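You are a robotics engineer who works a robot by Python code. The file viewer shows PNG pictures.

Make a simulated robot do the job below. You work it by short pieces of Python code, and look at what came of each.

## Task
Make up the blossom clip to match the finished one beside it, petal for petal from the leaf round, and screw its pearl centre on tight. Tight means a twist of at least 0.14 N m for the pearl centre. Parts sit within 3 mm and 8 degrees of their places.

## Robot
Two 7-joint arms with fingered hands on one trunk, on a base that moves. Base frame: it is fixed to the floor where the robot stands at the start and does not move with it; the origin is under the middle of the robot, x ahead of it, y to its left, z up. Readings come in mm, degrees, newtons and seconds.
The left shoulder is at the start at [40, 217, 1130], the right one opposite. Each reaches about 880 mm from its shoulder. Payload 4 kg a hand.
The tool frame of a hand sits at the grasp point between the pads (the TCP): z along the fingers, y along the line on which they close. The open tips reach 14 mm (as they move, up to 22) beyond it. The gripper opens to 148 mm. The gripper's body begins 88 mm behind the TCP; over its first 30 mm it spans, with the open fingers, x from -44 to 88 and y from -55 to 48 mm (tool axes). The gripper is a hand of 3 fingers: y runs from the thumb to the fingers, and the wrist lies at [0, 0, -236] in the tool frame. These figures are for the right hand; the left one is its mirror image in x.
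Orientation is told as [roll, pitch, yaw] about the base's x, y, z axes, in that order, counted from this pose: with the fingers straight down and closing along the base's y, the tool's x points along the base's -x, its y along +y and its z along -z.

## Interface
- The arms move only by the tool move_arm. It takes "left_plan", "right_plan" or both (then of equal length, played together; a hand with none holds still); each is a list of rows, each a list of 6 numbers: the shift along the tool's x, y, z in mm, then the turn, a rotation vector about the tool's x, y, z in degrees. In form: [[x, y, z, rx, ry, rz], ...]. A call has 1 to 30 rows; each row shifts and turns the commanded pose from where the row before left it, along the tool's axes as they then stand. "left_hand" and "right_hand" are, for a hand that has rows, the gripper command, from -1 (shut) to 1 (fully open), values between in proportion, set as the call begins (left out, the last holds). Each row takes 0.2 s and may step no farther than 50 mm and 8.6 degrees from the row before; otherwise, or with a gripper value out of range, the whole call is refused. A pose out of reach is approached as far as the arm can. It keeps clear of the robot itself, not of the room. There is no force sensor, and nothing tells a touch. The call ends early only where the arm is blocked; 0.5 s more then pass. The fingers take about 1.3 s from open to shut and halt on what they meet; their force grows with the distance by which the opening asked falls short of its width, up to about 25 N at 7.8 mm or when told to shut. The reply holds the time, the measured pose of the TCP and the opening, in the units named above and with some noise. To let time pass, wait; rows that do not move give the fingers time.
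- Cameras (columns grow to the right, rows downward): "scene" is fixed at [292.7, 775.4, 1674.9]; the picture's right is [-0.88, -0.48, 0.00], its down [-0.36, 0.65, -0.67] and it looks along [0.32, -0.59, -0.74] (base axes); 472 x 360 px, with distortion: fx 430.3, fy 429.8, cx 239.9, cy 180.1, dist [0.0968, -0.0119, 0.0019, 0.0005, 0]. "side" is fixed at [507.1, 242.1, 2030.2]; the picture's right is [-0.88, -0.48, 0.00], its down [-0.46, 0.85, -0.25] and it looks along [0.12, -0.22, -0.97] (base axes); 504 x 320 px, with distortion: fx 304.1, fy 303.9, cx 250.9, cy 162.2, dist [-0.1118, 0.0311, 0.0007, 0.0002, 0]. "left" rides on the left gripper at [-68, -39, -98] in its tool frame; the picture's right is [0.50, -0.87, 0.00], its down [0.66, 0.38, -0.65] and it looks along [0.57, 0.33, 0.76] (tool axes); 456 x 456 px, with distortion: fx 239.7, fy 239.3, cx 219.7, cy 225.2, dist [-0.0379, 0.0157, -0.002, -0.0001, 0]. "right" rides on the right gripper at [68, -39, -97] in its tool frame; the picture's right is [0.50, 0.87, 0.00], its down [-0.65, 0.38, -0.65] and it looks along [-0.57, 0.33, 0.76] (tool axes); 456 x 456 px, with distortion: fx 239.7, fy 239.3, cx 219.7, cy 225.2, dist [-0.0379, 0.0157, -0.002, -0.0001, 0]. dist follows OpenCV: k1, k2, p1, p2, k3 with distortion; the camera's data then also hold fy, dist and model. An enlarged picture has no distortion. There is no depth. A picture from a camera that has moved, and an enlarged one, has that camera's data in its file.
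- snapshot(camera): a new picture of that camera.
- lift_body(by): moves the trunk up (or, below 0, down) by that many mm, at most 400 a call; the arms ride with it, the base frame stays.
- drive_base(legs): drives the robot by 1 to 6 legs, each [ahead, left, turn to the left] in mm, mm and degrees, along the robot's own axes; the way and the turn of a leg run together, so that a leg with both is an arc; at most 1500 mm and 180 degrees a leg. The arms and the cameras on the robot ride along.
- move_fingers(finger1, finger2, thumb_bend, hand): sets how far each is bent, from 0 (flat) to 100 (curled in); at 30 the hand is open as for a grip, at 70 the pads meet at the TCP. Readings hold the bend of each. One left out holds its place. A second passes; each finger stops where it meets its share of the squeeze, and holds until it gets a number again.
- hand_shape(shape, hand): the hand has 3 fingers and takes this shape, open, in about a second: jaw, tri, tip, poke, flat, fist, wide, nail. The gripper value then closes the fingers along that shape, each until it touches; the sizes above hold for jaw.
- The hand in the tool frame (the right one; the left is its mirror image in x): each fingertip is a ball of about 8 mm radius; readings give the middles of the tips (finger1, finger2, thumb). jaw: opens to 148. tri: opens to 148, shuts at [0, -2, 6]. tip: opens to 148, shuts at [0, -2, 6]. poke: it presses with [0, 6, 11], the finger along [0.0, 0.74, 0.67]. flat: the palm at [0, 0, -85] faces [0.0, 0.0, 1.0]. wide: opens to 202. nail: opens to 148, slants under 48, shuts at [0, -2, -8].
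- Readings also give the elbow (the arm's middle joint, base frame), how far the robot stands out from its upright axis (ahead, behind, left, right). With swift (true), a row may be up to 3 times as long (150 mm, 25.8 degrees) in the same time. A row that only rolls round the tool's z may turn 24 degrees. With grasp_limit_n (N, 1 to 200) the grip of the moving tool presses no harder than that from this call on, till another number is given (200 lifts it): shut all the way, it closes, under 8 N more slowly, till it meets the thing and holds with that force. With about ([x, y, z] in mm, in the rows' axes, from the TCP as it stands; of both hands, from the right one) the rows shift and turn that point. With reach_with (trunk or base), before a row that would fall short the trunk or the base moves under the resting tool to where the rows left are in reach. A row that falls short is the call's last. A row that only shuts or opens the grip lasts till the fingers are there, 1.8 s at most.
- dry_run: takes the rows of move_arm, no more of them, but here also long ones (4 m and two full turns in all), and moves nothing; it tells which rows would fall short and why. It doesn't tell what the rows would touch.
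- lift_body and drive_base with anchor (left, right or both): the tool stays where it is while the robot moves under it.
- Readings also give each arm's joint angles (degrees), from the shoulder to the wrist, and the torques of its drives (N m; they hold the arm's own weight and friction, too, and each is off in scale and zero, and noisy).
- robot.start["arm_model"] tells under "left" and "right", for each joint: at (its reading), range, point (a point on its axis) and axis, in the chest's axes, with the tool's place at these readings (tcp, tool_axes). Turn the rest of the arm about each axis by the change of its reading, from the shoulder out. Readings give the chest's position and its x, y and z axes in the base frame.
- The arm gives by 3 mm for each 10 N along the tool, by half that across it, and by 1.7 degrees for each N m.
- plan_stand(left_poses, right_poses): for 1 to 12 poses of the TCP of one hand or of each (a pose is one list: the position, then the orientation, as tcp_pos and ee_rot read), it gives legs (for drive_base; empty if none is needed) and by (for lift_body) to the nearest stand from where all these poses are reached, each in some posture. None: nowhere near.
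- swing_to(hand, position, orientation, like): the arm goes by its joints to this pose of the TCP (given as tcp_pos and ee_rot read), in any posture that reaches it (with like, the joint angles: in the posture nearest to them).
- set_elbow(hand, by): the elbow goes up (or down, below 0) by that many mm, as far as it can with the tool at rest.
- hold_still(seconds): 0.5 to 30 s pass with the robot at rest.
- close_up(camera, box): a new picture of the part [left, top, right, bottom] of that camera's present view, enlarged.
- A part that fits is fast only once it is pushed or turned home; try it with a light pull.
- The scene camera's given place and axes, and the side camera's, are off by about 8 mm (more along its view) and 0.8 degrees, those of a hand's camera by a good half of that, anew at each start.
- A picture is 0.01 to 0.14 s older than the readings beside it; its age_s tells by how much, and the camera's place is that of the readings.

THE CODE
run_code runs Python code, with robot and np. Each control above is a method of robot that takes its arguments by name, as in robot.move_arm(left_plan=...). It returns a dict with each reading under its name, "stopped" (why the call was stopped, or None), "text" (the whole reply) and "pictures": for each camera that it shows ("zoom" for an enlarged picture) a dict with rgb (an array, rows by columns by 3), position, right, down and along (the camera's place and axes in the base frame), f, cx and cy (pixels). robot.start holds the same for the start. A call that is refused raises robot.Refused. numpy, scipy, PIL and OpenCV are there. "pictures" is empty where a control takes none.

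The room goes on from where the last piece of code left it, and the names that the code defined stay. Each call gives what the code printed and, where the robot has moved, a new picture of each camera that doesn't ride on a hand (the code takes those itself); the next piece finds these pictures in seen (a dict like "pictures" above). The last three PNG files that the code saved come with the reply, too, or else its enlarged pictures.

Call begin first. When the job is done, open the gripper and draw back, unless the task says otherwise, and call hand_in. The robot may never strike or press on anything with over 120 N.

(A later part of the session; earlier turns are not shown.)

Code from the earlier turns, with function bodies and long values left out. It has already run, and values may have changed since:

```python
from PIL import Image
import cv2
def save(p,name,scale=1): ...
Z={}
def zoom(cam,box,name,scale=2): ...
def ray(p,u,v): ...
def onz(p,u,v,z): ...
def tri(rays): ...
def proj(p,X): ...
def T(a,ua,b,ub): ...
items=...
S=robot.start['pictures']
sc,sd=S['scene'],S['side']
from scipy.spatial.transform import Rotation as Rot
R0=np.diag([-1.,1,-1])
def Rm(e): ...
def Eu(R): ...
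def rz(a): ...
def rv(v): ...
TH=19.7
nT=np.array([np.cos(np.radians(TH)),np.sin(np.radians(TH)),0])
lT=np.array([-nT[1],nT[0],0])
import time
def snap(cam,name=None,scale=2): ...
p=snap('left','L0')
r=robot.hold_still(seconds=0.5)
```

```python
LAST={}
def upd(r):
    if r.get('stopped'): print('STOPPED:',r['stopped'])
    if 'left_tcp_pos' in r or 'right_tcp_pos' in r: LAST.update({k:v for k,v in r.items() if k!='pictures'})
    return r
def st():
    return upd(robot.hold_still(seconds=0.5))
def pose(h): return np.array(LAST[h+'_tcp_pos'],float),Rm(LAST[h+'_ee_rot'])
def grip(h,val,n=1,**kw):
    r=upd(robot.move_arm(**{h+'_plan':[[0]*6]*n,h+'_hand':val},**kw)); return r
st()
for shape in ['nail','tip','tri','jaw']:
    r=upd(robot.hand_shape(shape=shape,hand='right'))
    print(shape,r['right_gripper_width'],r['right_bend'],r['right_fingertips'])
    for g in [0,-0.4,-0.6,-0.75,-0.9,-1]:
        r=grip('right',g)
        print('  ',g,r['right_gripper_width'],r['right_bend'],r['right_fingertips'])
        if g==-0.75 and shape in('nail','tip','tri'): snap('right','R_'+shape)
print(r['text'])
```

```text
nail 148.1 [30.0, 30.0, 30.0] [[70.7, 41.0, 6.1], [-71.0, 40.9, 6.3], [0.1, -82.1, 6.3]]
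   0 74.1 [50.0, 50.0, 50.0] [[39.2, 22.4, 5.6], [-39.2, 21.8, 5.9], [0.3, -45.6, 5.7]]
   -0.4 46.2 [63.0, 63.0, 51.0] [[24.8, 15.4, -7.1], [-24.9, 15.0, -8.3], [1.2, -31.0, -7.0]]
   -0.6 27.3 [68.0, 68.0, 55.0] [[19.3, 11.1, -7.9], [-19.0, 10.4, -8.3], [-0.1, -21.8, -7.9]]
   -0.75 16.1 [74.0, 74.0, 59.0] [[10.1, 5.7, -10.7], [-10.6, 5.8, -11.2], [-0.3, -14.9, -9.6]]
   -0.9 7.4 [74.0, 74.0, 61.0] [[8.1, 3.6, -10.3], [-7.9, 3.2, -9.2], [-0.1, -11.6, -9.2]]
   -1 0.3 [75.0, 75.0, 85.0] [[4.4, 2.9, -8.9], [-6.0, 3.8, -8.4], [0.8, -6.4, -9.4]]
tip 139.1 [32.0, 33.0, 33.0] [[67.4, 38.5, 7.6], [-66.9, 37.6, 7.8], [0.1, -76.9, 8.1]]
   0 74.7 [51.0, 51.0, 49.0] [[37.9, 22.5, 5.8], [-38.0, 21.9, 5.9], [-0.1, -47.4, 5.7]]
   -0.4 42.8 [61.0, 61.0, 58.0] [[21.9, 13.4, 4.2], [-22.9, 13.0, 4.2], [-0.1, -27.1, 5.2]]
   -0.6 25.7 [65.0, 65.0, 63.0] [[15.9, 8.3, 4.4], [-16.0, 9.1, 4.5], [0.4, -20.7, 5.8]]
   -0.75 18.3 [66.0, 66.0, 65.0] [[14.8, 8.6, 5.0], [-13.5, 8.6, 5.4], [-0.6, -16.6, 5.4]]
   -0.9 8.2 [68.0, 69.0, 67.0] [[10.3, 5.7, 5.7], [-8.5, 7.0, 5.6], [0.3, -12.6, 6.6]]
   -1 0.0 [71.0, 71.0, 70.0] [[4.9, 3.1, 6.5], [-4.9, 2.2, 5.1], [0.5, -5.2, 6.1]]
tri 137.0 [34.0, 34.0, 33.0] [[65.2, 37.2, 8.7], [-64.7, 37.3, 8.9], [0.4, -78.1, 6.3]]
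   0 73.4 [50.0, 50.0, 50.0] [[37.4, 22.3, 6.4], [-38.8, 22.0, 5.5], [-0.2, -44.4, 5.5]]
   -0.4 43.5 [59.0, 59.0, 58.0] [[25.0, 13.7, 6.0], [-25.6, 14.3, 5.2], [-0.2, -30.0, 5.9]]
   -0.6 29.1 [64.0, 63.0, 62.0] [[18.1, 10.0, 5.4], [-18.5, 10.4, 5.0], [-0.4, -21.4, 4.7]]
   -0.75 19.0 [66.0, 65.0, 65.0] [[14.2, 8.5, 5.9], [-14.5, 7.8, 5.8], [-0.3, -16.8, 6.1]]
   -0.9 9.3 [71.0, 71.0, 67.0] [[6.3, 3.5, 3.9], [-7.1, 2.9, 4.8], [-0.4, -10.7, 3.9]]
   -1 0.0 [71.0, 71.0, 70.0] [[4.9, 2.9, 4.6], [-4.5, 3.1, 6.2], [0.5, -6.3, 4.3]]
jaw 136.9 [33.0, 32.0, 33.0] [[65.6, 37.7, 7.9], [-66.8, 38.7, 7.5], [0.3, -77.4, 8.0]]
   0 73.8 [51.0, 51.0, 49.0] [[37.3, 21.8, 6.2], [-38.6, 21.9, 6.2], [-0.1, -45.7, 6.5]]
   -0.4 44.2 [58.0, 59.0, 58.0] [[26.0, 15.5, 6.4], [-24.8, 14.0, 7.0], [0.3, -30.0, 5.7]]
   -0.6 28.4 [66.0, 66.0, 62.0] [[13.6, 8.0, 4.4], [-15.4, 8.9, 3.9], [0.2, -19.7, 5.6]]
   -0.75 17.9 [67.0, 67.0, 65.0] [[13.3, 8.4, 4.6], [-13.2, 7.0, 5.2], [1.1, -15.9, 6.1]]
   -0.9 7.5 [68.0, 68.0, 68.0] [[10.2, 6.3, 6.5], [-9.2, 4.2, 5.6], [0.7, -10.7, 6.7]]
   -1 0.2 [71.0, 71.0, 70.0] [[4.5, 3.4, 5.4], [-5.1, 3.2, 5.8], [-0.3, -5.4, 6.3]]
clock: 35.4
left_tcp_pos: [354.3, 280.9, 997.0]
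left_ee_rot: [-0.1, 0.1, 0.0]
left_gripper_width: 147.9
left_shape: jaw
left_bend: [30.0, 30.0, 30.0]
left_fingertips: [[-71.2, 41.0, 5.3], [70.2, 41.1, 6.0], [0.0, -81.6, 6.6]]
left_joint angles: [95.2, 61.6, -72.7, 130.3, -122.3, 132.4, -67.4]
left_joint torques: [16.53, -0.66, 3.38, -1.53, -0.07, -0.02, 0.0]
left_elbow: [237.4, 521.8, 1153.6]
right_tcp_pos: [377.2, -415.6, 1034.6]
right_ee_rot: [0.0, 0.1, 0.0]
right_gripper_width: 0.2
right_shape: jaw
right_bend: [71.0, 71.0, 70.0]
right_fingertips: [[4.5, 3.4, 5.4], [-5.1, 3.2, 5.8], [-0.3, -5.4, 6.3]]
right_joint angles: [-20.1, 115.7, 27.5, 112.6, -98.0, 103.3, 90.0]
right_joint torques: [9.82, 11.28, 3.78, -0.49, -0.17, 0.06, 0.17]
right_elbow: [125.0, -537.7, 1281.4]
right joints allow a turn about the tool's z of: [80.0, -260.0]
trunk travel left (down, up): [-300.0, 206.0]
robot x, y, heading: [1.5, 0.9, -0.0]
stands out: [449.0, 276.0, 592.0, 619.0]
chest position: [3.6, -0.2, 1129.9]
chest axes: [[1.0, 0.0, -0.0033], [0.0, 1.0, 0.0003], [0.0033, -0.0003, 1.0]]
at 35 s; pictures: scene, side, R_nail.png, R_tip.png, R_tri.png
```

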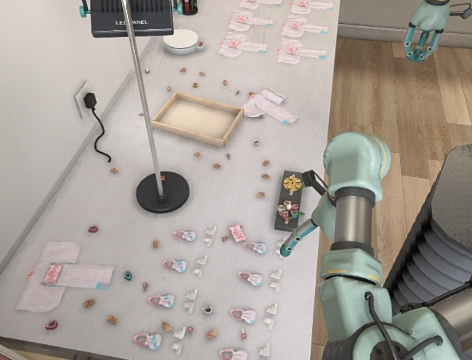

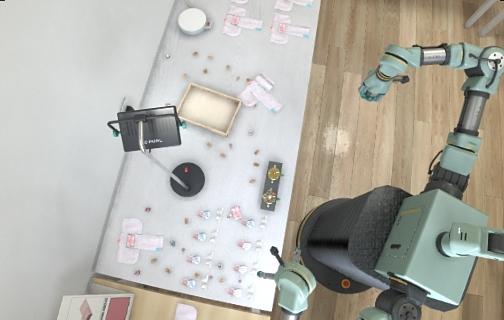

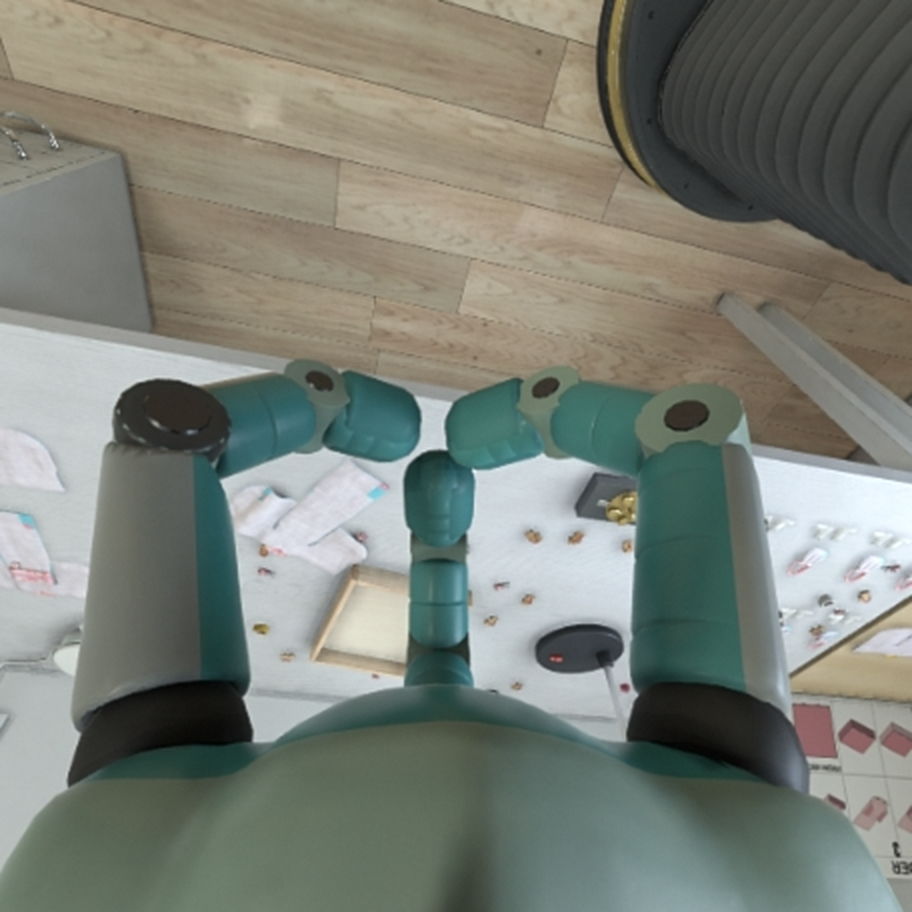

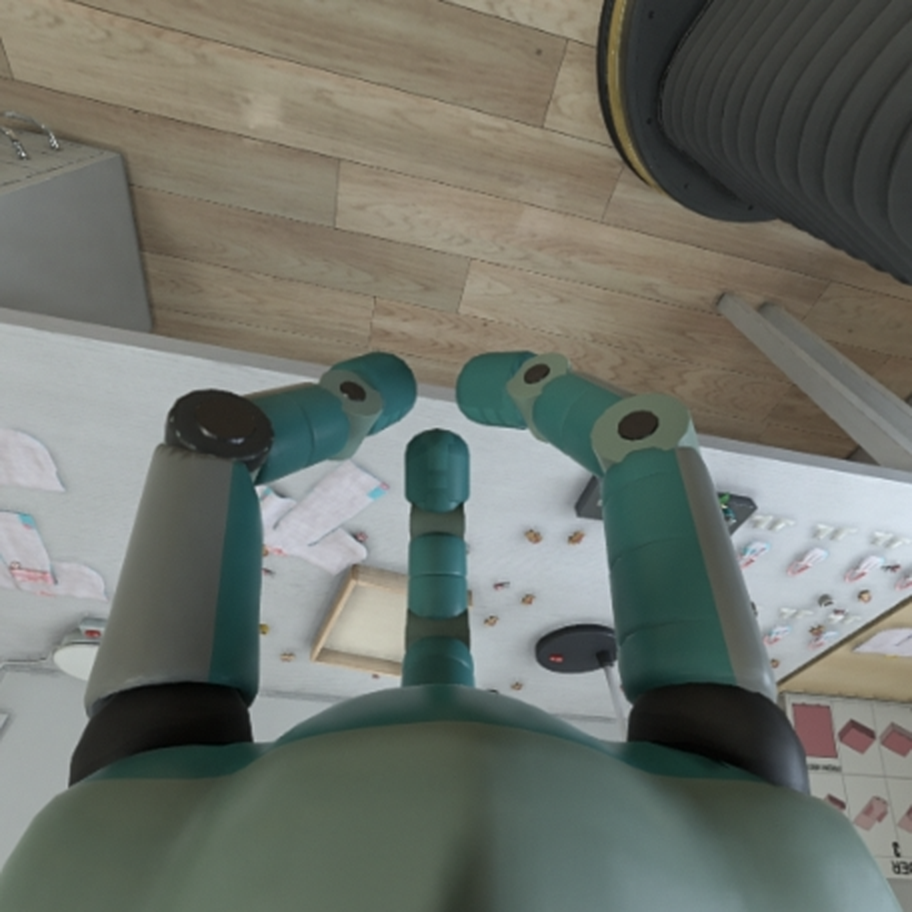

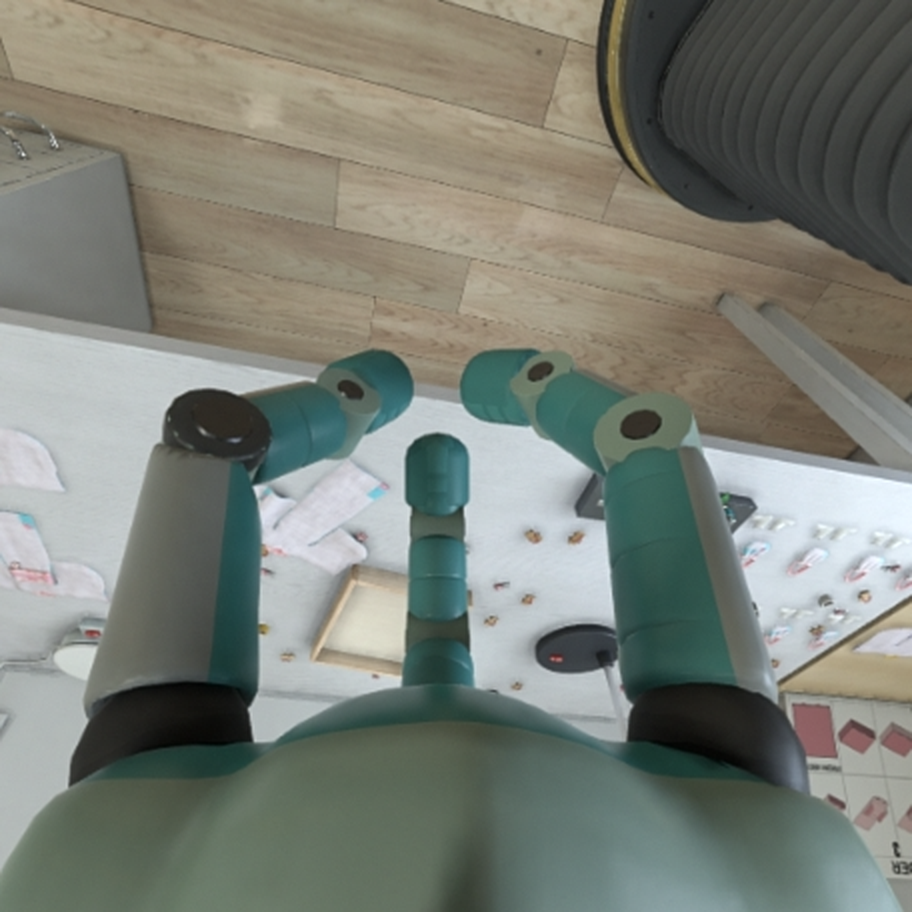

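```python
def nl(P): return np.array([P@nT,P@lT,P[2]])
def fromnl(n,l,z): return n*nT+l*lT+np.array([0,0,z])
p=Z['R_tri']
for nm,uv in [('leg',(720,298)),('leg2',(765,308)),('cab near corner',(122,153)),('cab far',(153,332))]:
    print(nm,nl(onz(p,uv[0]/2,uv[1]/2,0)))
p=Z['L0']
for nm,uv,z in [('wall left',(265,415),0),('wall left',(570,590),0),('leg',(580,585),0),('leg',(645,625),0),('table corner',(303,365),700),('wood corner',(295,378),700),('wood',(150,555),700),('tbl',(608,0),700),('tbl',(0,165),700)]:
    print(nm,nl(onz(p,uv[0]/2,uv[1]/2,z)))
def T3(ua,ub): 
    x,e=tri([ray(Z['full_scene'],ua[0]/3,ua[1]/3),ray(Z['full_side'],ub[0]/3,ub[1]/3)]); return nl(x),e
print('lamp pole base',T3((480,590),(578,557)))
print('panel corner',T3((277,108),(400,456)),T3((516,98),(563,438)))
print('knobs',T3((250,37),(374,406)),T3((533,26),(568,383)))
print('wall', nl(onz(Z['full_side'],470/3,260/3,700)),nl(onz(Z['full_side'],310/3,790/3,700)),nl(onz(Z['full_side'],520/3,190/3,712)))
CAM={}
for h,key in [('left','L0'),('right','R0')]:
    p=Z[key]; P0=np.array(robot.start[h+'_tcp_pos']);Rr=Rm(robot.start[h+'_ee_rot'])
    Rc=Rr.T@np.array([p['right'],p['down'],p['along']]).T; pc=Rr.T@(np.array(p['position'])-P0)
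    U,_,Vt=np.linalg.svd(Rc); CAM[h]=(pc,U@Vt); print(h,pc,Rc)
```

```text
leg [485.78 241.41   0.  ]
leg2 [488.47 369.15   0.  ]
cab near corner [  420.79 -1137.99     0.  ]
cab far [  830.51 -1155.58     0.  ]
wall left [ 327.05 1026.46    0.  ]
wall left [-1037.07  1038.62     0.  ]
leg [-1039.97   989.37     0.  ]
leg [-1524.78  1004.09     0.  ]
table corner [423.4  347.18 700.  ]
wood corner [422.03 364.91 700.  ]
wood [434.2  746.09 700.  ]
tbl [411.86   3.19 700.  ]
tbl [677.48 343.04 700.  ]
lamp pole base (array([ 871.09, -110.58,  727.87]), [5.37, 5.37])
panel corner (array([ 954.88, -122.84, 1212.13]), [1.1, 1.1]) (array([ 797.51, -168.8 , 1207.29]), [3.56, 3.56])
knobs (array([ 982.02, -163.46, 1239.89]), [2.13, 2.13]) (array([ 796.29, -219.91, 1234.35]), [2.74, 2.74])
wall [1171.53 -607.26  700.  ] [1199.44  296.62  700.  ] [1110.24 -751.49  712.  ]
left [-66.63 -39.87 -97.95] [[ 0.5   0.66  0.57]
 [-0.87  0.38  0.33]
 [ 0.   -0.65  0.76]]
right [ 67.67 -41.   -97.68] [[ 0.5  -0.66 -0.57]
 [ 0.87  0.38  0.33]
 [ 0.   -0.65  0.76]]
at 35 s; pictures: none, as the robot has not moved
```

```python
from scipy.spatial.transform import Slerp
def base(): return np.array(LAST['robot x, y, heading'],float)
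def drive_to(n,l,hd,**kw):
    b=base(); P=fromnl(n,l,0); d=rz(-b[2])@(P-np.array([b[0],b[1],0])); legs=[]
    if np.hypot(d[0],d[1])>3: legs.append([float(d[0]),float(d[1]),0])
    t=(TH+hd-b[2]+180)%360-180
    if abs(t)>0.7: legs.append([0,0,float(t)])
    r=upd(robot.drive_base(legs=legs,**kw)); b=base()
    print('base',nl(np.array([b[0],b[1],0])),b[2]-TH); return r
def rows_between(p,R,p1,R1,step=30,rstep=7,nmin=1):
    ang=np.degrees(np.linalg.norm(Rot.from_matrix(R.T@R1).as_rotvec()))
    n=max(nmin,int(np.ceil(np.linalg.norm(p1-p)/step)),int(np.ceil(ang/rstep)))
    w=Rot.from_matrix(R.T@R1).as_rotvec(degrees=True)/n; d=(p1-p)/n; rows=[]; Rc=R.copy()
    for i in range(n):
        rows.append([float(x) for x in list(Rc.T@d)+list(w)]); Rc=Rc@rv(w)
    return rows
def run_rows(h,rows,**kw):
    r=None
    for i in range(0,len(rows),30):
        r=upd(robot.move_arm(**{h+'_plan':rows[i:i+30]},**kw))
        if r.get('stopped'): break
    return r
def err(h,P,R):
    p,Rr=pose(h); return P-p,np.degrees(np.linalg.norm(Rot.from_matrix(Rr.T@R).as_rotvec()))
def goto(h,P,R=None,step=30,rstep=7,fix=1,tol=0.5,quiet=False,**kw):
    P=np.array(P,float); p,Rr=pose(h)
    if R is None: R=Rr
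    r=run_rows(h,rows_between(p,Rr,P,R,step,rstep),**kw)
    for i in range(fix):
        e,a=err(h,P,R)
        if r.get('stopped') or np.linalg.norm(e)>15 or (np.linalg.norm(e)<tol and a<0.3): break
        p,Rr=pose(h); r=run_rows(h,rows_between(p,Rr,P,R,step,rstep))
    e,a=err(h,P,R)
    if not quiet or np.linalg.norm(e)>2: print(h,'at nl',nl(pose(h)[0]),'err',e,round(a,2))
    return r
def dry(h,P,R):
    p,Rr=pose(h); rows=rows_between(p,Rr,np.array(P,float),R,1e9,1e9,nmin=10)
    return robot.dry_run(**{h+'_plan':rows})['text']
def camlook(h,target,dist,az,el=90):
    # camera looks at target from dist; az: heading (table frame) of horizontal look direction / picture-down for el=90
    a=np.radians(TH+az); e=np.radians(el); hz=np.array([np.cos(a),np.sin(a),0])
    al=hz*np.cos(e)-np.array([0,0,1])*np.sin(e)
    dn=hz*np.sin(e)+np.array([0,0,1])*np.cos(e)   # picture-down is ahead/up (camera rides upside down)
    rt=np.cross(dn,al); Rw=np.array([rt,dn,al]).T
    pc,Rc=CAM[h]; R=Rw@Rc.T
    return np.array(target)-al*dist-R@pc,R
r=drive_to(70,-190,0)
print(r['text'])
```

```text
base [  65.97 -192.5     0.  ] -0.5
clock: 38.2
left_tcp_pos: [368.5, 223.0, 998.8]
left_ee_rot: [0.0, 0.0, 19.2]
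left_gripper_width: 147.9
left_shape: jaw
left_bend: [30.0, 30.0, 30.0]
left_fingertips: [[-71.2, 41.0, 5.3], [70.2, 41.1, 6.0], [0.0, -81.6, 6.6]]
left_joint angles: [95.1, 61.6, -72.7, 130.3, -122.3, 132.4, -67.4]
left_joint torques: [17.12, -0.98, 3.27, -1.64, -0.15, 0.09, 0.04]
left_elbow: [174.4, 414.3, 1156.3]
right_tcp_pos: [617.1, -427.8, 1033.1]
right_ee_rot: [0.1, 0.1, 19.1]
right_gripper_width: 0.2
right_shape: jaw
right_bend: [71.0, 71.0, 70.0]
right_fingertips: [[4.5, 3.4, 5.4], [-5.1, 3.2, 5.8], [-0.3, -5.4, 6.3]]
right_joint angles: [-20.1, 115.8, 27.6, 112.7, -98.0, 103.2, 90.1]
right_joint torques: [10.59, 11.3, 3.77, -0.4, -0.18, 0.01, 0.23]
right_elbow: [420.1, -629.8, 1281.8]
trunk travel left (down, up): [-300.0, 206.0]
robot x, y, heading: [127.0, -159.0, 19.2]
stands out: [449.0, 276.0, 592.0, 620.0]
chest position: [129.1, -159.8, 1129.5]
chest axes: [[0.9448, 0.3275, -0.0033], [-0.3275, 0.9448, 0.001], [0.0035, 0.0002, 1.0]]
at 38 s; pictures: scene, side
```

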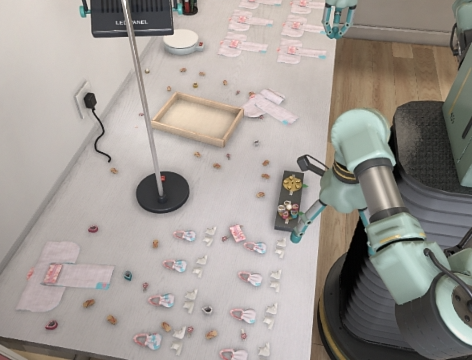

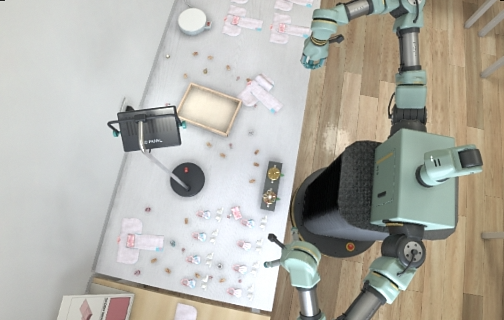

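```python
grip('right',1)
P,R=camlook('right',fromnl(515,-185,715),270,0,75)
print(nl(P),Eu(R)); print(dry('right',P,R))
P,R=fromnl(470,-230,860),Rm([0,0,TH])
print(dry('right',P,R))
goto('right',P,R)
VIEWS=[]
def shot(h,name,box=None,scale=2):
    if box is None: p=robot.snapshot(camera=h)['pictures'][h]
    else: p=robot.close_up(camera=h,box=[float(b) for b in box])['pictures']['zoom']
    p=dict(p); p['hand']=h
    if h in('left','right'): p['tcp']=pose(h)
    Z[name]=p
    if scale: save(p,name+'.png',scale)
    return p
p=shot('right','v1')
print(LAST['text'])
```

```text
[ 473.77 -183.19  853.42] [-13.55  22.2  -12.92]
right hand would fall short: row 6, 7, 8, 9, 10 (row 6: joint 1, 2 at its end (1 is at the shoulder); short by 9.0 mm and 1.0 degrees; another posture of the arm reaches the last pose; with reach_with the robot looks for a place from which the rows are in reach)
right fingertips at the last pose, as now bent (base frame): [[446.0, 42.0, 866.0], [575.0, 12.0, 812.0], [494.0, -93.0, 866.0]]
right hand would fall short: row 8, 9, 10 (row 8: joint 1, 2 at its end (1 is at the shoulder); short by 32.0 mm and 0.0 degrees; another posture of the arm reaches the last pose; with reach_with the robot looks for a place from which the rows are in reach)
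right fingertips at the last pose, as now bent (base frame): [[439.0, -43.0, 854.0], [573.0, 5.0, 854.0], [548.0, -136.0, 854.0]]
right at nl [ 460.52 -335.9   907.5 ] err [-26.78 102.9  -47.5 ] 0.28
clock: 43.0
left_tcp_pos: [368.0, 223.8, 998.5]
left_ee_rot: [-0.1, 0.0, 19.2]
left_gripper_width: 147.9
left_shape: jaw
left_bend: [30.0, 30.0, 30.0]
left_fingertips: [[-71.2, 41.0, 5.3], [70.2, 41.1, 6.0], [0.0, -81.6, 6.6]]
left_joint angles: [95.2, 61.6, -72.6, 130.4, -122.2, 132.4, -67.3]
left_joint torques: [16.16, -0.89, 3.43, -1.48, -0.06, -0.02, 0.02]
left_elbow: [178.6, 413.9, 1158.5]
right_tcp_pos: [546.8, -161.0, 907.5]
right_ee_rot: [0.0, 0.2, 19.5]
right_gripper_width: 147.8
right_shape: jaw
right_bend: [30.0, 30.0, 30.0]
right_fingertips: [[70.7, 41.1, 5.7], [-71.3, 41.2, 6.0], [-0.9, -82.0, 6.3]]
right_joint angles: [-66.2, 146.5, 62.6, 124.0, -103.5, 80.5, 150.6]
right_joint torques: [15.89, 0.84, 3.05, -0.06, -0.11, 0.11, 0.16]
right_elbow: [576.4, -419.3, 1247.2]
right hand out of reach, approached as far as the arm can: row 11 (row 11: joint 1, 2 at its end (1 is at the shoulder); short by 29.0 mm and 0.0 degrees)
right joints allow a turn about the tool's z of: [20.0, -320.0]
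trunk travel left (down, up): [-300.0, 206.0]
robot x, y, heading: [127.0, -159.0, 19.2]
stands out: [481.0, 276.0, 594.0, 469.0]
chest position: [129.3, -157.1, 1129.4]
chest axes: [[0.945, 0.327, -0.004], [-0.327, 0.945, -0.0007], [0.0035, 0.0019, 1.0]]
at 43 s; pictures: scene, side, v1.png
```

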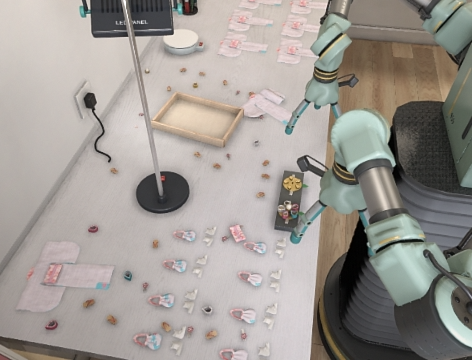

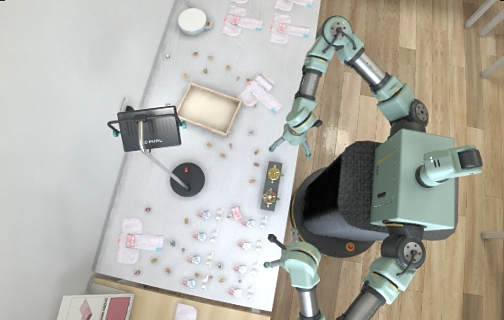

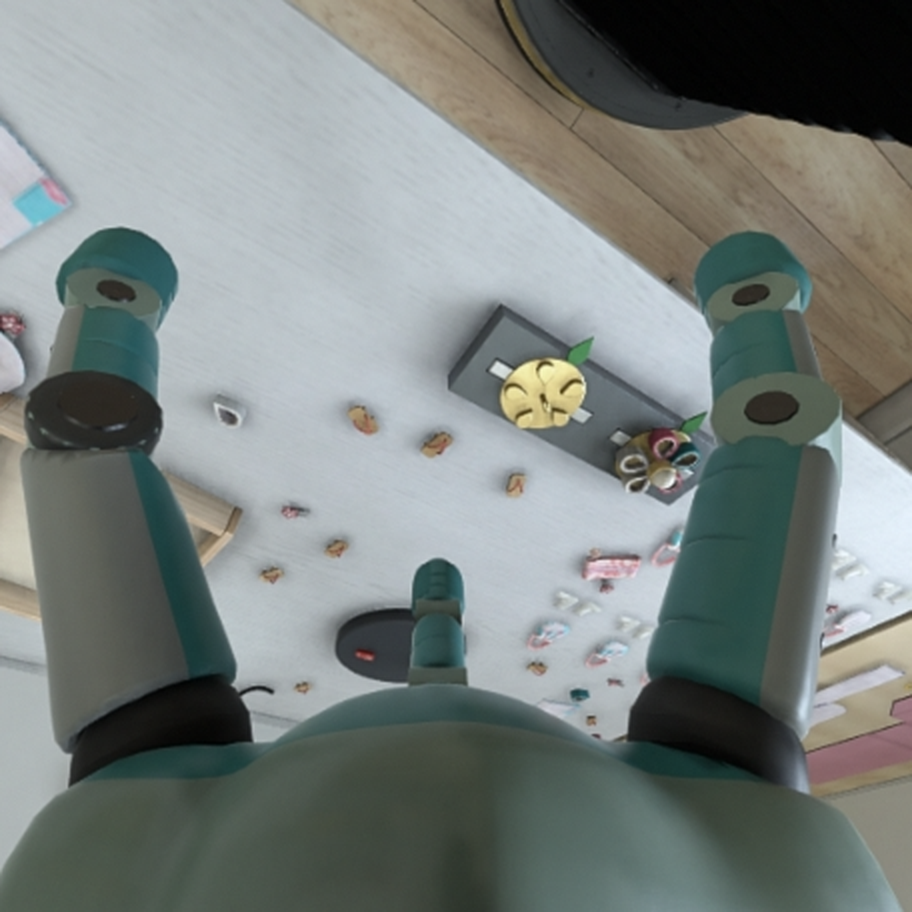

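```python
from scipy.optimize import least_squares
AM=robot.start['arm_model']
def fk(h,q,chest=None):
    m=AM[h]; R=np.eye(3); t=np.zeros(3); pts=[]
    for i in range(7):
        ax=np.array(m['axis'][i]); ax=ax/np.linalg.norm(ax); pt=np.array(m['point'][i])
        pts.append(R@pt+t)
        Ri=Rot.from_rotvec(ax*np.radians(q[i]-m['at'][i])).as_matrix()
        t=R@(pt-Ri@pt)+t; R=R@Ri
    P=R@np.array(m['tcp'])+t; Rt=R@np.array(m['tool_axes']).T
    if chest is None: chest=chest_now()
    cp,cR=chest
    return cp+cR@P,cR@Rt,[cp+cR@x for x in pts]
def chest_now(): return np.array(LAST['chest position'],float),np.array(LAST['chest axes'],float).T
def chest_at(n,l,hd,z): return fromnl(n,l,z),rz(TH+hd)
def joints(h): return np.array(LAST[h+'_joint angles'],float)
for h in ['left','right']:
    P,R,pts=fk(h,joints(h)); print(h,P-pose(h)[0],Eu(R),pts[3],LAST[h+'_elbow'])
def ik(h,P,R,q0,chest=None,wmid=0.02,wq=0.0):
    rg=np.array(AM[h]['range']); mid=rg.mean(1); half=(rg[:,1]-rg[:,0])/2
    if chest is None: chest=chest_now()
    def f(q):
        p,Rr,_=fk(h,q,chest)
        return np.r_[p-P,Rot.from_matrix(R.T@Rr).as_rotvec()*200,wmid*100*((q-mid)/half)**3,wq*(q-q0)]
    s=least_squares(f,np.clip(q0,rg[:,0]+1e-3,rg[:,1]-1e-3),bounds=(rg[:,0],rg[:,1]),max_nfev=60)
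    return s.x,np.linalg.norm(s.fun[:6]),np.min(np.minimum(s.x-rg[:,0],rg[:,1]-s.x))
def iks(h,P,R,chest=None,n=14,show=True):
    rg=np.array(AM[h]['range']); out=[]; rs=np.random.RandomState(0)
    for i in range(n):
        q0=rg[:,0]+(rg[:,1]-rg[:,0])*rs.uniform(.15,.85,7)
        q,e,m=ik(h,P,R,q0,chest)
        if e<2 and not any(np.abs(q-o[0]).max()<8 for o in out): out.append((q,e,m))
    out.sort(key=lambda o:-o[2])
    if show:
        for q,e,m in out: print('  ',np.round(q),'margin',round(m),'elbow',np.round(nl(fk(h,q,chest)[2][3])))
    return out
for yaw in [0,90]:
  for z in [740,860]:
    print(yaw,z); iks('right',fromnl(515,-237,z),Rm([0,0,TH+yaw]))
```

```text
left [-3.05 -1.78  2.06] [-0.09 -0.13 19.06] [ 178.6  415.1 1156.5] [178.6, 413.9, 1158.5]
right [-1.54 -1.02  4.03] [-0.03 -0.07 19.46] [ 574.32 -421.49 1246.54] [576.4, -419.3, 1247.2]
0 740
   [  70.   19.  -91.   98.  102. -103.   21.] margin 42 elbow [ 436. -503. 1009.]
   [  76.   19.  -99.   98. -134.   94.  143.] margin 29 elbow [ 445. -500. 1037.]
   [ 42.   9. -49.  98. 150. 159.  77.] margin 5 elbow [ 359. -444.  871.]
0 860
   [  89.   20.  -95.  104.  120. -103.   26.] margin 40 elbow [ 455. -509. 1121.]
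   [  90.   20.  -96.  104. -123.  101.  142.] margin 30 elbow [ 455. -508. 1126.]
90 740
   [  70.   19.  -91.   98.  102. -103.  -69.] margin 42 elbow [ 435. -503. 1009.]
   [  83.   17. -109.   98. -124.   83.   59.] margin 38 elbow [ 455. -491. 1075.]
   [ 42.   9. -49.  98. 150. 159. -12.] margin 5 elbow [ 359. -444.  871.]
90 860
   [  96.   19. -105.  104. -114.   91.   57.] margin 40 elbow [ 456. -502. 1161.]
   [  89.   20.  -95.  104.  120. -103.  -64.] margin 40 elbow [ 455. -509. 1120.]
at 43 s; pictures: none, as the robot has not moved
```

```python
goto('right',fromnl(440,-480,1000),Rm([0,0,TH]))
P,R=fromnl(470,-420,980),Rm([0,0,TH+30])
o=iks('right',P,R)
q,e,m=ik('right',P,R,np.array([96,19,-105,104,-114,91,110.]))
print(q,e,m)
try:
    r=upd(robot.swing_to(hand='right',position=list(P),orientation=list(Eu(R)),like=list(q)))
    print(r['text'])
except robot.Refused as ex: print(ex)
```

```text
right at nl [ 438.69 -479.65  997.5 ] err [1.35 0.12 2.5 ] 0.55
   [ 109.   50.  -99.  121. -111.  108.   95.] margin 23 elbow [ 345. -670. 1214.]
   [ 110.   50.  -99.  121.  138. -107.  -16.] margin 23 elbow [ 345. -670. 1216.]
   [-48. 137.  50. 121. 135. -81. -34.] margin 10 elbow [ 325. -641. 1307.]
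   [-48. 138.  49. 121. -90.  80. 100.] margin 9 elbow [ 324. -639. 1310.]
[ 109.16   49.64  -98.58  120.81 -110.87  108.05   94.94] 0.010488029108422791 23.19396158863441
clock: 52.5
left_tcp_pos: [366.8, 223.3, 998.2]
left_ee_rot: [-0.1, 0.0, 19.2]
left_gripper_width: 147.9
left_shape: jaw
left_bend: [30.0, 30.0, 30.0]
left_fingertips: [[-71.2, 41.0, 5.3], [70.2, 41.1, 6.0], [0.0, -81.6, 6.6]]
left_joint angles: [94.4, 61.4, -71.3, 130.3, -123.0, 133.8, -68.0]
left_joint torques: [15.64, -0.55, 3.24, -1.13, -0.07, -0.08, 0.05]
left_elbow: [182.1, 413.4, 1153.1]
right_tcp_pos: [584.8, -236.0, 979.5]
right_ee_rot: [-0.1, 0.0, 49.6]
right_gripper_width: 147.8
right_shape: jaw
right_bend: [30.0, 30.0, 30.0]
right_fingertips: [[70.7, 41.1, 5.7], [-71.3, 41.2, 6.0], [-0.9, -82.0, 6.3]]
right_joint angles: [109.3, 49.9, -97.1, 121.5, -111.2, 109.7, 95.0]
right_joint torques: [15.32, -1.7, 3.76, 0.62, -0.07, -0.03, 0.26]
right_elbow: [549.2, -515.3, 1209.1]
trunk travel left (down, up): [-300.0, 206.0]
robot x, y, heading: [127.0, -159.0, 19.2]
stands out: [468.0, 276.0, 593.0, 543.0]
chest position: [128.5, -157.0, 1128.0]
chest axes: [[0.945, 0.327, -0.0038], [-0.327, 0.945, -0.0003], [0.0035, 0.0015, 1.0]]
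at 52 s; pictures: scene, side
```

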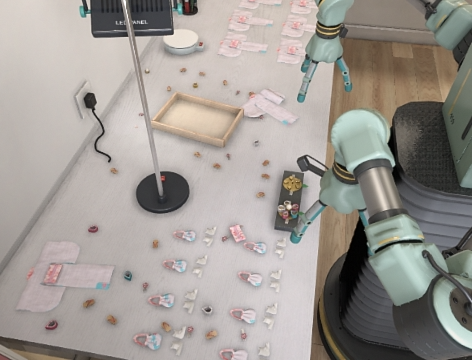

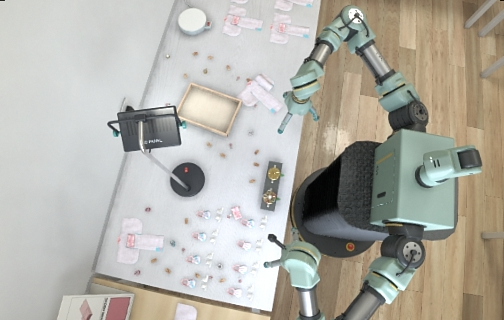

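```python
def safe_goto(h,P,R,**kw):
    t=dry(h,P,R)
    if 'fall short' in t:
        print('NOT MOVED:',t.split('\n')[0]); return None
    return goto(h,P,R,**kw)
def lowest(h,P,R):
    tips=np.array(LAST[h+'_fingertips']); return (P+tips@R.T)[:,2].min()-8
def zoomat(h,X,half,name,scale=2):
    p=robot.snapshot(camera=h)['pictures'][h]; u,v=proj(p,X)
    H,W=p['rgb'].shape[:2]
    u=np.clip(u,half,W-half); v=np.clip(v,half,H-half)
    return shot(h,name,[u-half,v-half,u+half,v+half],scale)
MODEL=fromnl(530,-135,720); CLIP=fromnl(530,-240,715)
P,R=camlook('right',MODEL,245,60,80)
print(nl(P),Eu(R),lowest('right',P,R))
safe_goto('right',P,R)
shot('right','v2'); zoomat('right',MODEL,45,'v2m'); zoomat('right',CLIP,50,'v2c')
print(joints('right'))
```

```text
[ 516.1  -155.46  836.86] [-16.56  26.38  45.84] 781.5134045557588
right at nl [ 515.89 -156.35  836.1 ] err [-0.11  0.91  0.76] 0.42
[  93.2  -16.  -116.8   57.1 -110.5  123.3   85. ]
at 57 s; pictures: scene, side, v2.png, v2m.png, v2c.png
```

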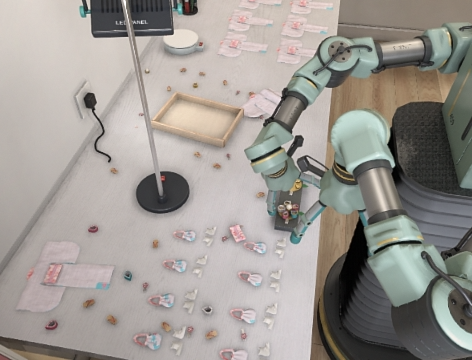

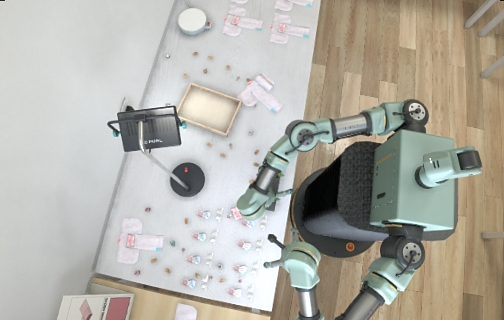

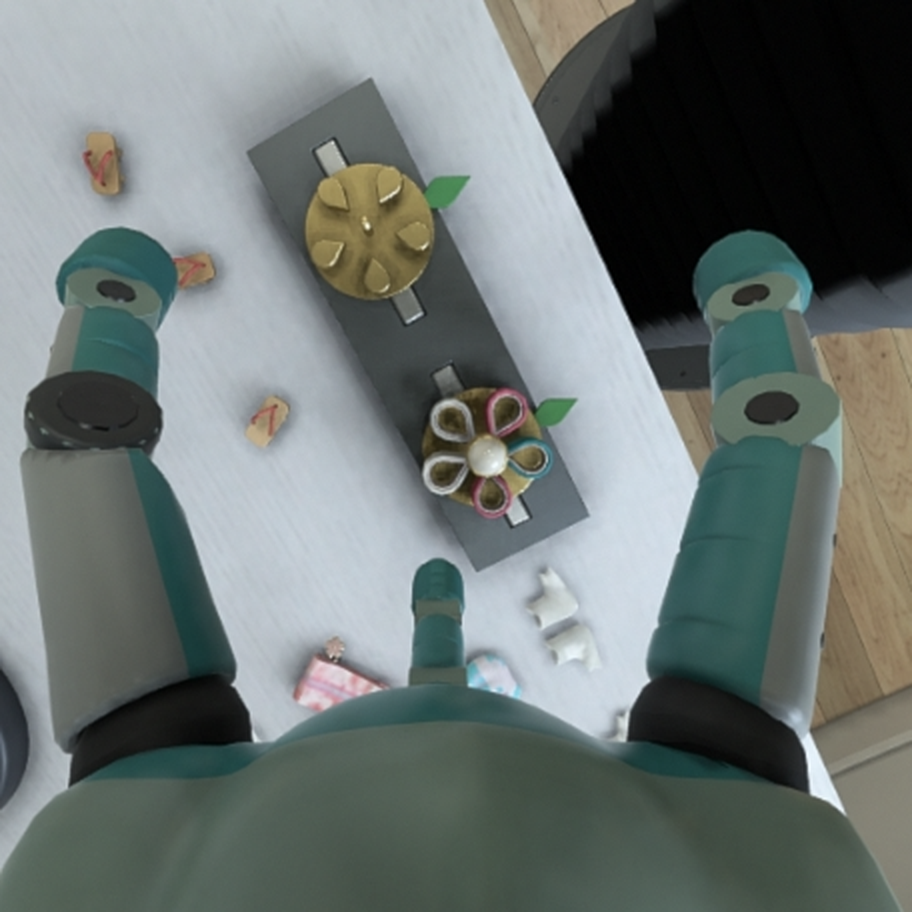

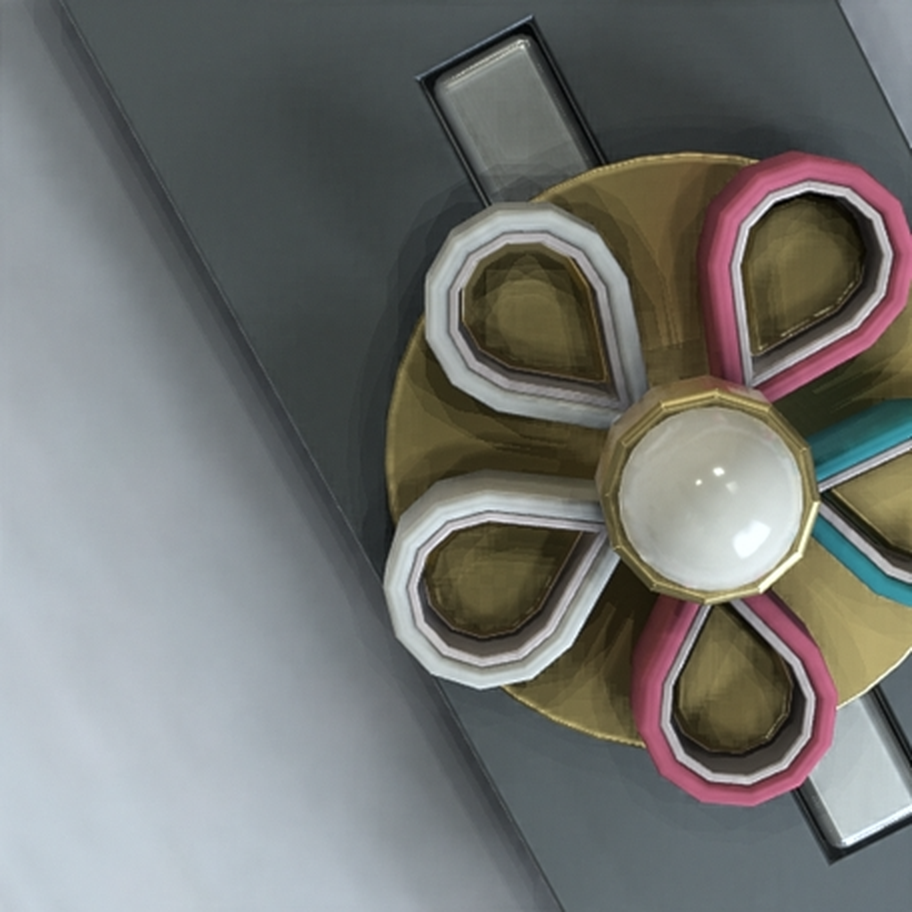

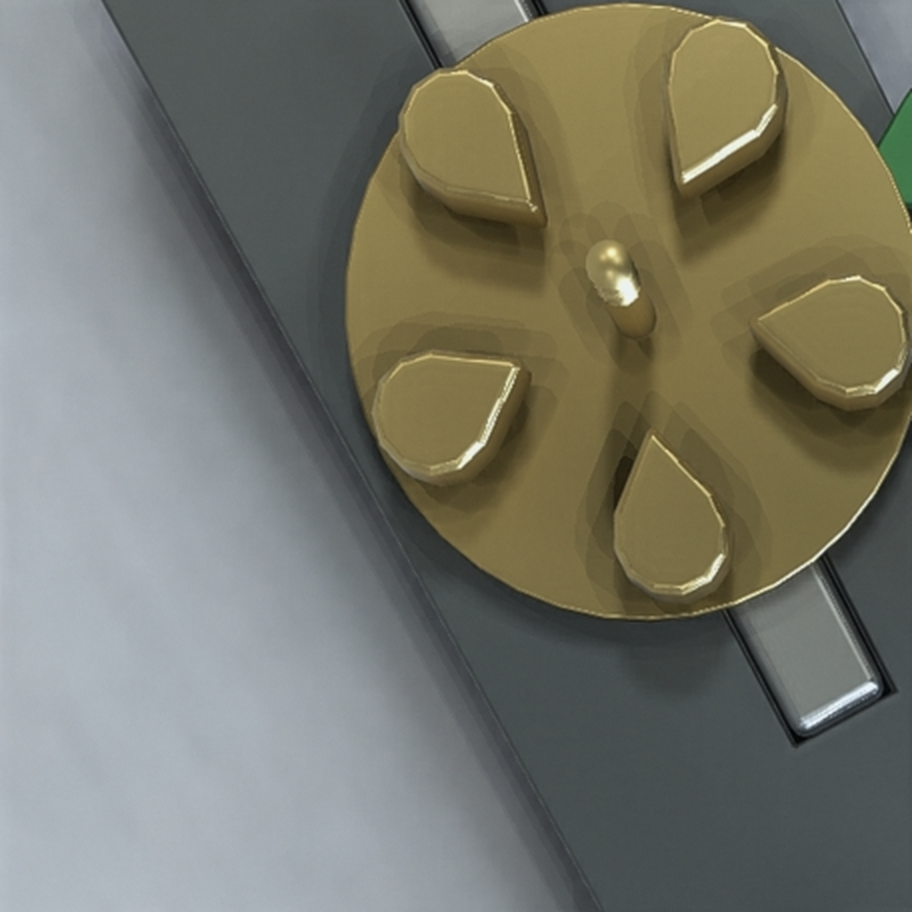

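```python
safe_goto('left',fromnl(400,220,1000),Rm([0,0,TH]))
def leafmask(rgb):
    hsv=cv2.cvtColor(np.asarray(rgb).astype(np.uint8),cv2.COLOR_RGB2HSV)
    m=((hsv[...,0]>50)&(hsv[...,0]<78)&(hsv[...,1]>80)&(hsv[...,2]>40)).astype(np.uint8)
    n,lab,stt,cen=cv2.connectedComponentsWithStats(m)
    if n<2: return None,None
    i=1+np.argmax(stt[1:,4]); return lab==i,stt[i]
p=Z['v2']
LEAF=[]
for uv in [(447,191),(556,411)]:
    LEAF.append(onz(p,uv[0]/2,uv[1]/2,712))
print([nl(x) for x in LEAF])
OBS={'left':[],'right':[]}
def observe_leaves(h):
    st(); p0=robot.snapshot(camera=h)['pictures'][h]; ims=[]
    for i,X in enumerate(LEAF):
        u,v=proj(p0,X); half=40
        if not(half<u<456-half and half<v<340): continue
        p=shot(h,'tmp',[u-half,v-half,u+half,v+half],0)
        m,s=leafmask(p['rgb'])
        if m is None or s[4]<500: continue
        ys,xs=np.nonzero(m)
        OBS[h].append(dict(i=i,uv=(xs.mean(),ys.mean()),p=p,area=s[4],mask=m))
        im=np.array(p['rgb']).astype(np.uint8).copy(); cs,_=cv2.findContours(m.astype(np.uint8),cv2.RETR_EXTERNAL,cv2.CHAIN_APPROX_NONE); cv2.drawContours(im,cs,-1,(255,0,0),1)
        cv2.putText(im,str(len(OBS[h])-1),(10,50),0,1.6,(255,255,0),3)
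        ims.append(cv2.resize(im,(228,228)))
    return ims
def sheet(ims,name,cols=6):
    h,w=ims[0].shape[:2]; rows=(len(ims)+cols-1)//cols
    S_=np.zeros((rows*h,cols*w,3),np.uint8)
    for k,im in enumerate(ims): S_[k//cols*h:(k//cols+1)*h,k%cols*w:(k%cols+1)*w]=im
    Image.fromarray(S_).save(name)
ims=observe_leaves('right')
mid=(LEAF[0]+LEAF[1])/2
for (az,el,d,off) in [(60,60,230,[0,0]),(90,50,220,[0,0]),(120,55,230,[0,-20]),(150,50,230,[0,0]),(90,65,330,[0,0]),(40,55,240,[0,0]),(10,50,230,[0,0])]:
    P,R=camlook('right',mid+fromnl(off[0],off[1],0),d,az,el)
    print(az,el,nl(P),Eu(R),lowest('right',P,R))
    if lowest('right',P,R)<765: continue
    if safe_goto('right',P,R,fix=0,quiet=True) is not None:
        ims+=observe_leaves('right'); shot('right','cal%d_%d'%(az,el),scale=0); print(joints('right'))
sheet(ims,'sheet.png')
```

```text
left at nl [ 400.12  218.94 1001.7 ] err [-0.47  0.96 -1.7 ] 0.35
[array([ 463.27, -241.25,  712.  ]), array([ 466.96, -119.97,  712.  ])]
60 60 [ 435.72 -227.9   800.39] [-5.42  9.38 49.31] 771.0280185650583
right at nl [ 438.72 -221.77  803.7 ] err [-0.76 -6.78 -3.31] 1.84
[  87.    13.3 -103.3  110.8 -124.3  102.1  126. ]
90 50 [ 463.3  -244.33  781.72] [-0.38  0.73 79.75] 767.8068083627807
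right at nl [ 460.57 -250.63  777.8 ] err [0.45 6.84 3.92] 1.79
[  87.    19.5 -108.2  112.7 -126.2   90.2   98.2]
120 55 [ 495.12 -256.2   795.2 ] [ -2.88   5.06 109.62] 775.1631970237023
right at nl [ 491.73 -256.47  795.4 ] err [ 3.1  1.4 -0.2] 1.42
[  93.7   16.9 -113.6  109.5 -122.1   86.8   66.3]
150 50 [ 524.96 -217.25  789.38] [ -0.38   0.73 139.75] 774.2974588720695
[  93.1   13.1 -113.5   98.6 -114.    79.4   32.3]
90 65 [ 463.3  -270.61  895.53] [-8.02 13.69 78.78] 859.4362617895537
right at nl [ 461.81 -270.3   893.9 ] err [1.5  0.21 1.63] 0.27
[ 104.4   14.1 -108.3  113.8 -114.8  105.4   92.1]
40 55 [ 411.19 -223.49  803.39] [-2.88  5.06 29.62] 781.1786988522285
right at nl [ 413.31 -222.44  804.7 ] err [-1.64 -1.71 -1.31] 0.44
[  83.5   16.2  -99.9  117.8 -128.3  102.6  149.9]
10 50 [ 395.71 -191.01  789.38] [-0.38  0.73 -0.25] 774.2974588720695
[  69.1   13.3  -88.2  120.6 -149.7  120.5  173.8]
at 77 s; pictures: scene, side, sheet.png
```

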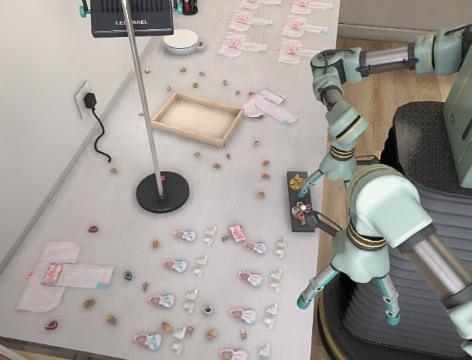

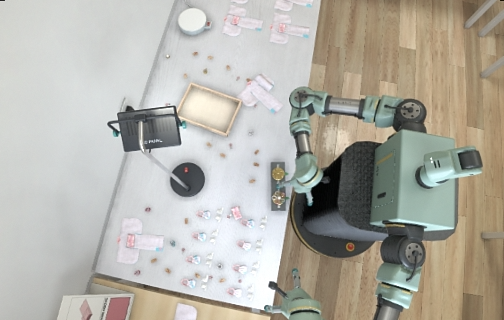

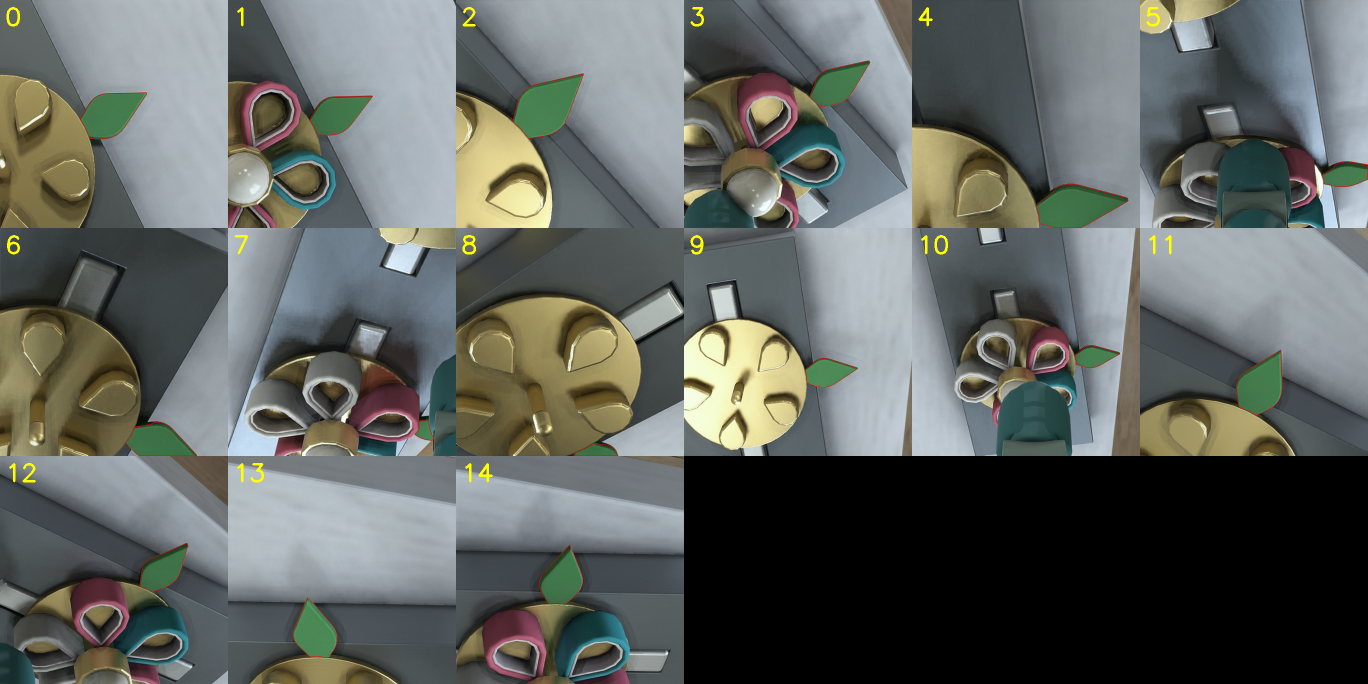

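```python
p,R=pose('right'); shot('right','after')
goto('right',p+[0,0,120],R)
goto('right',fromnl(430,-400,930),Rm([0,0,TH+10]))
zoom('side',[245,155,300,215],'t3b')
zoom('scene',[250,160,330,240],'s0b')
O=OBS['right']
for i,idx in [(0,[0,2]),(1,[1,3]),(0,[9,11,13]),(1,[10,12,14])]:
    x,e=tri([ray(O[k]['p'],*O[k]['uv']) for k in idx]); print(i,idx,nl(x),e)
```

```text
right at nl [ 395.38 -191.81  909.7 ] err [-0.4 -0.7  0. ] 0.0
right at nl [ 429.62 -400.57  931.5 ] err [ 0.17  0.66 -1.5 ] 0.32
0 [0, 2] [ 466.09 -244.69  711.26] [3.05, 3.05]
1 [1, 3] [ 458.25 -112.2   688.78] [7.26, 7.26]
0 [9, 11, 13] [ 451.35 -239.7   753.72] [0.77, 1.21, 0.59]
1 [10, 12, 14] [ 434.98 -140.73  754.37] [0.62, 1.09, 0.84]
at 82 s; pictures: scene, side, after.png, t3b.png, s0b.png
```

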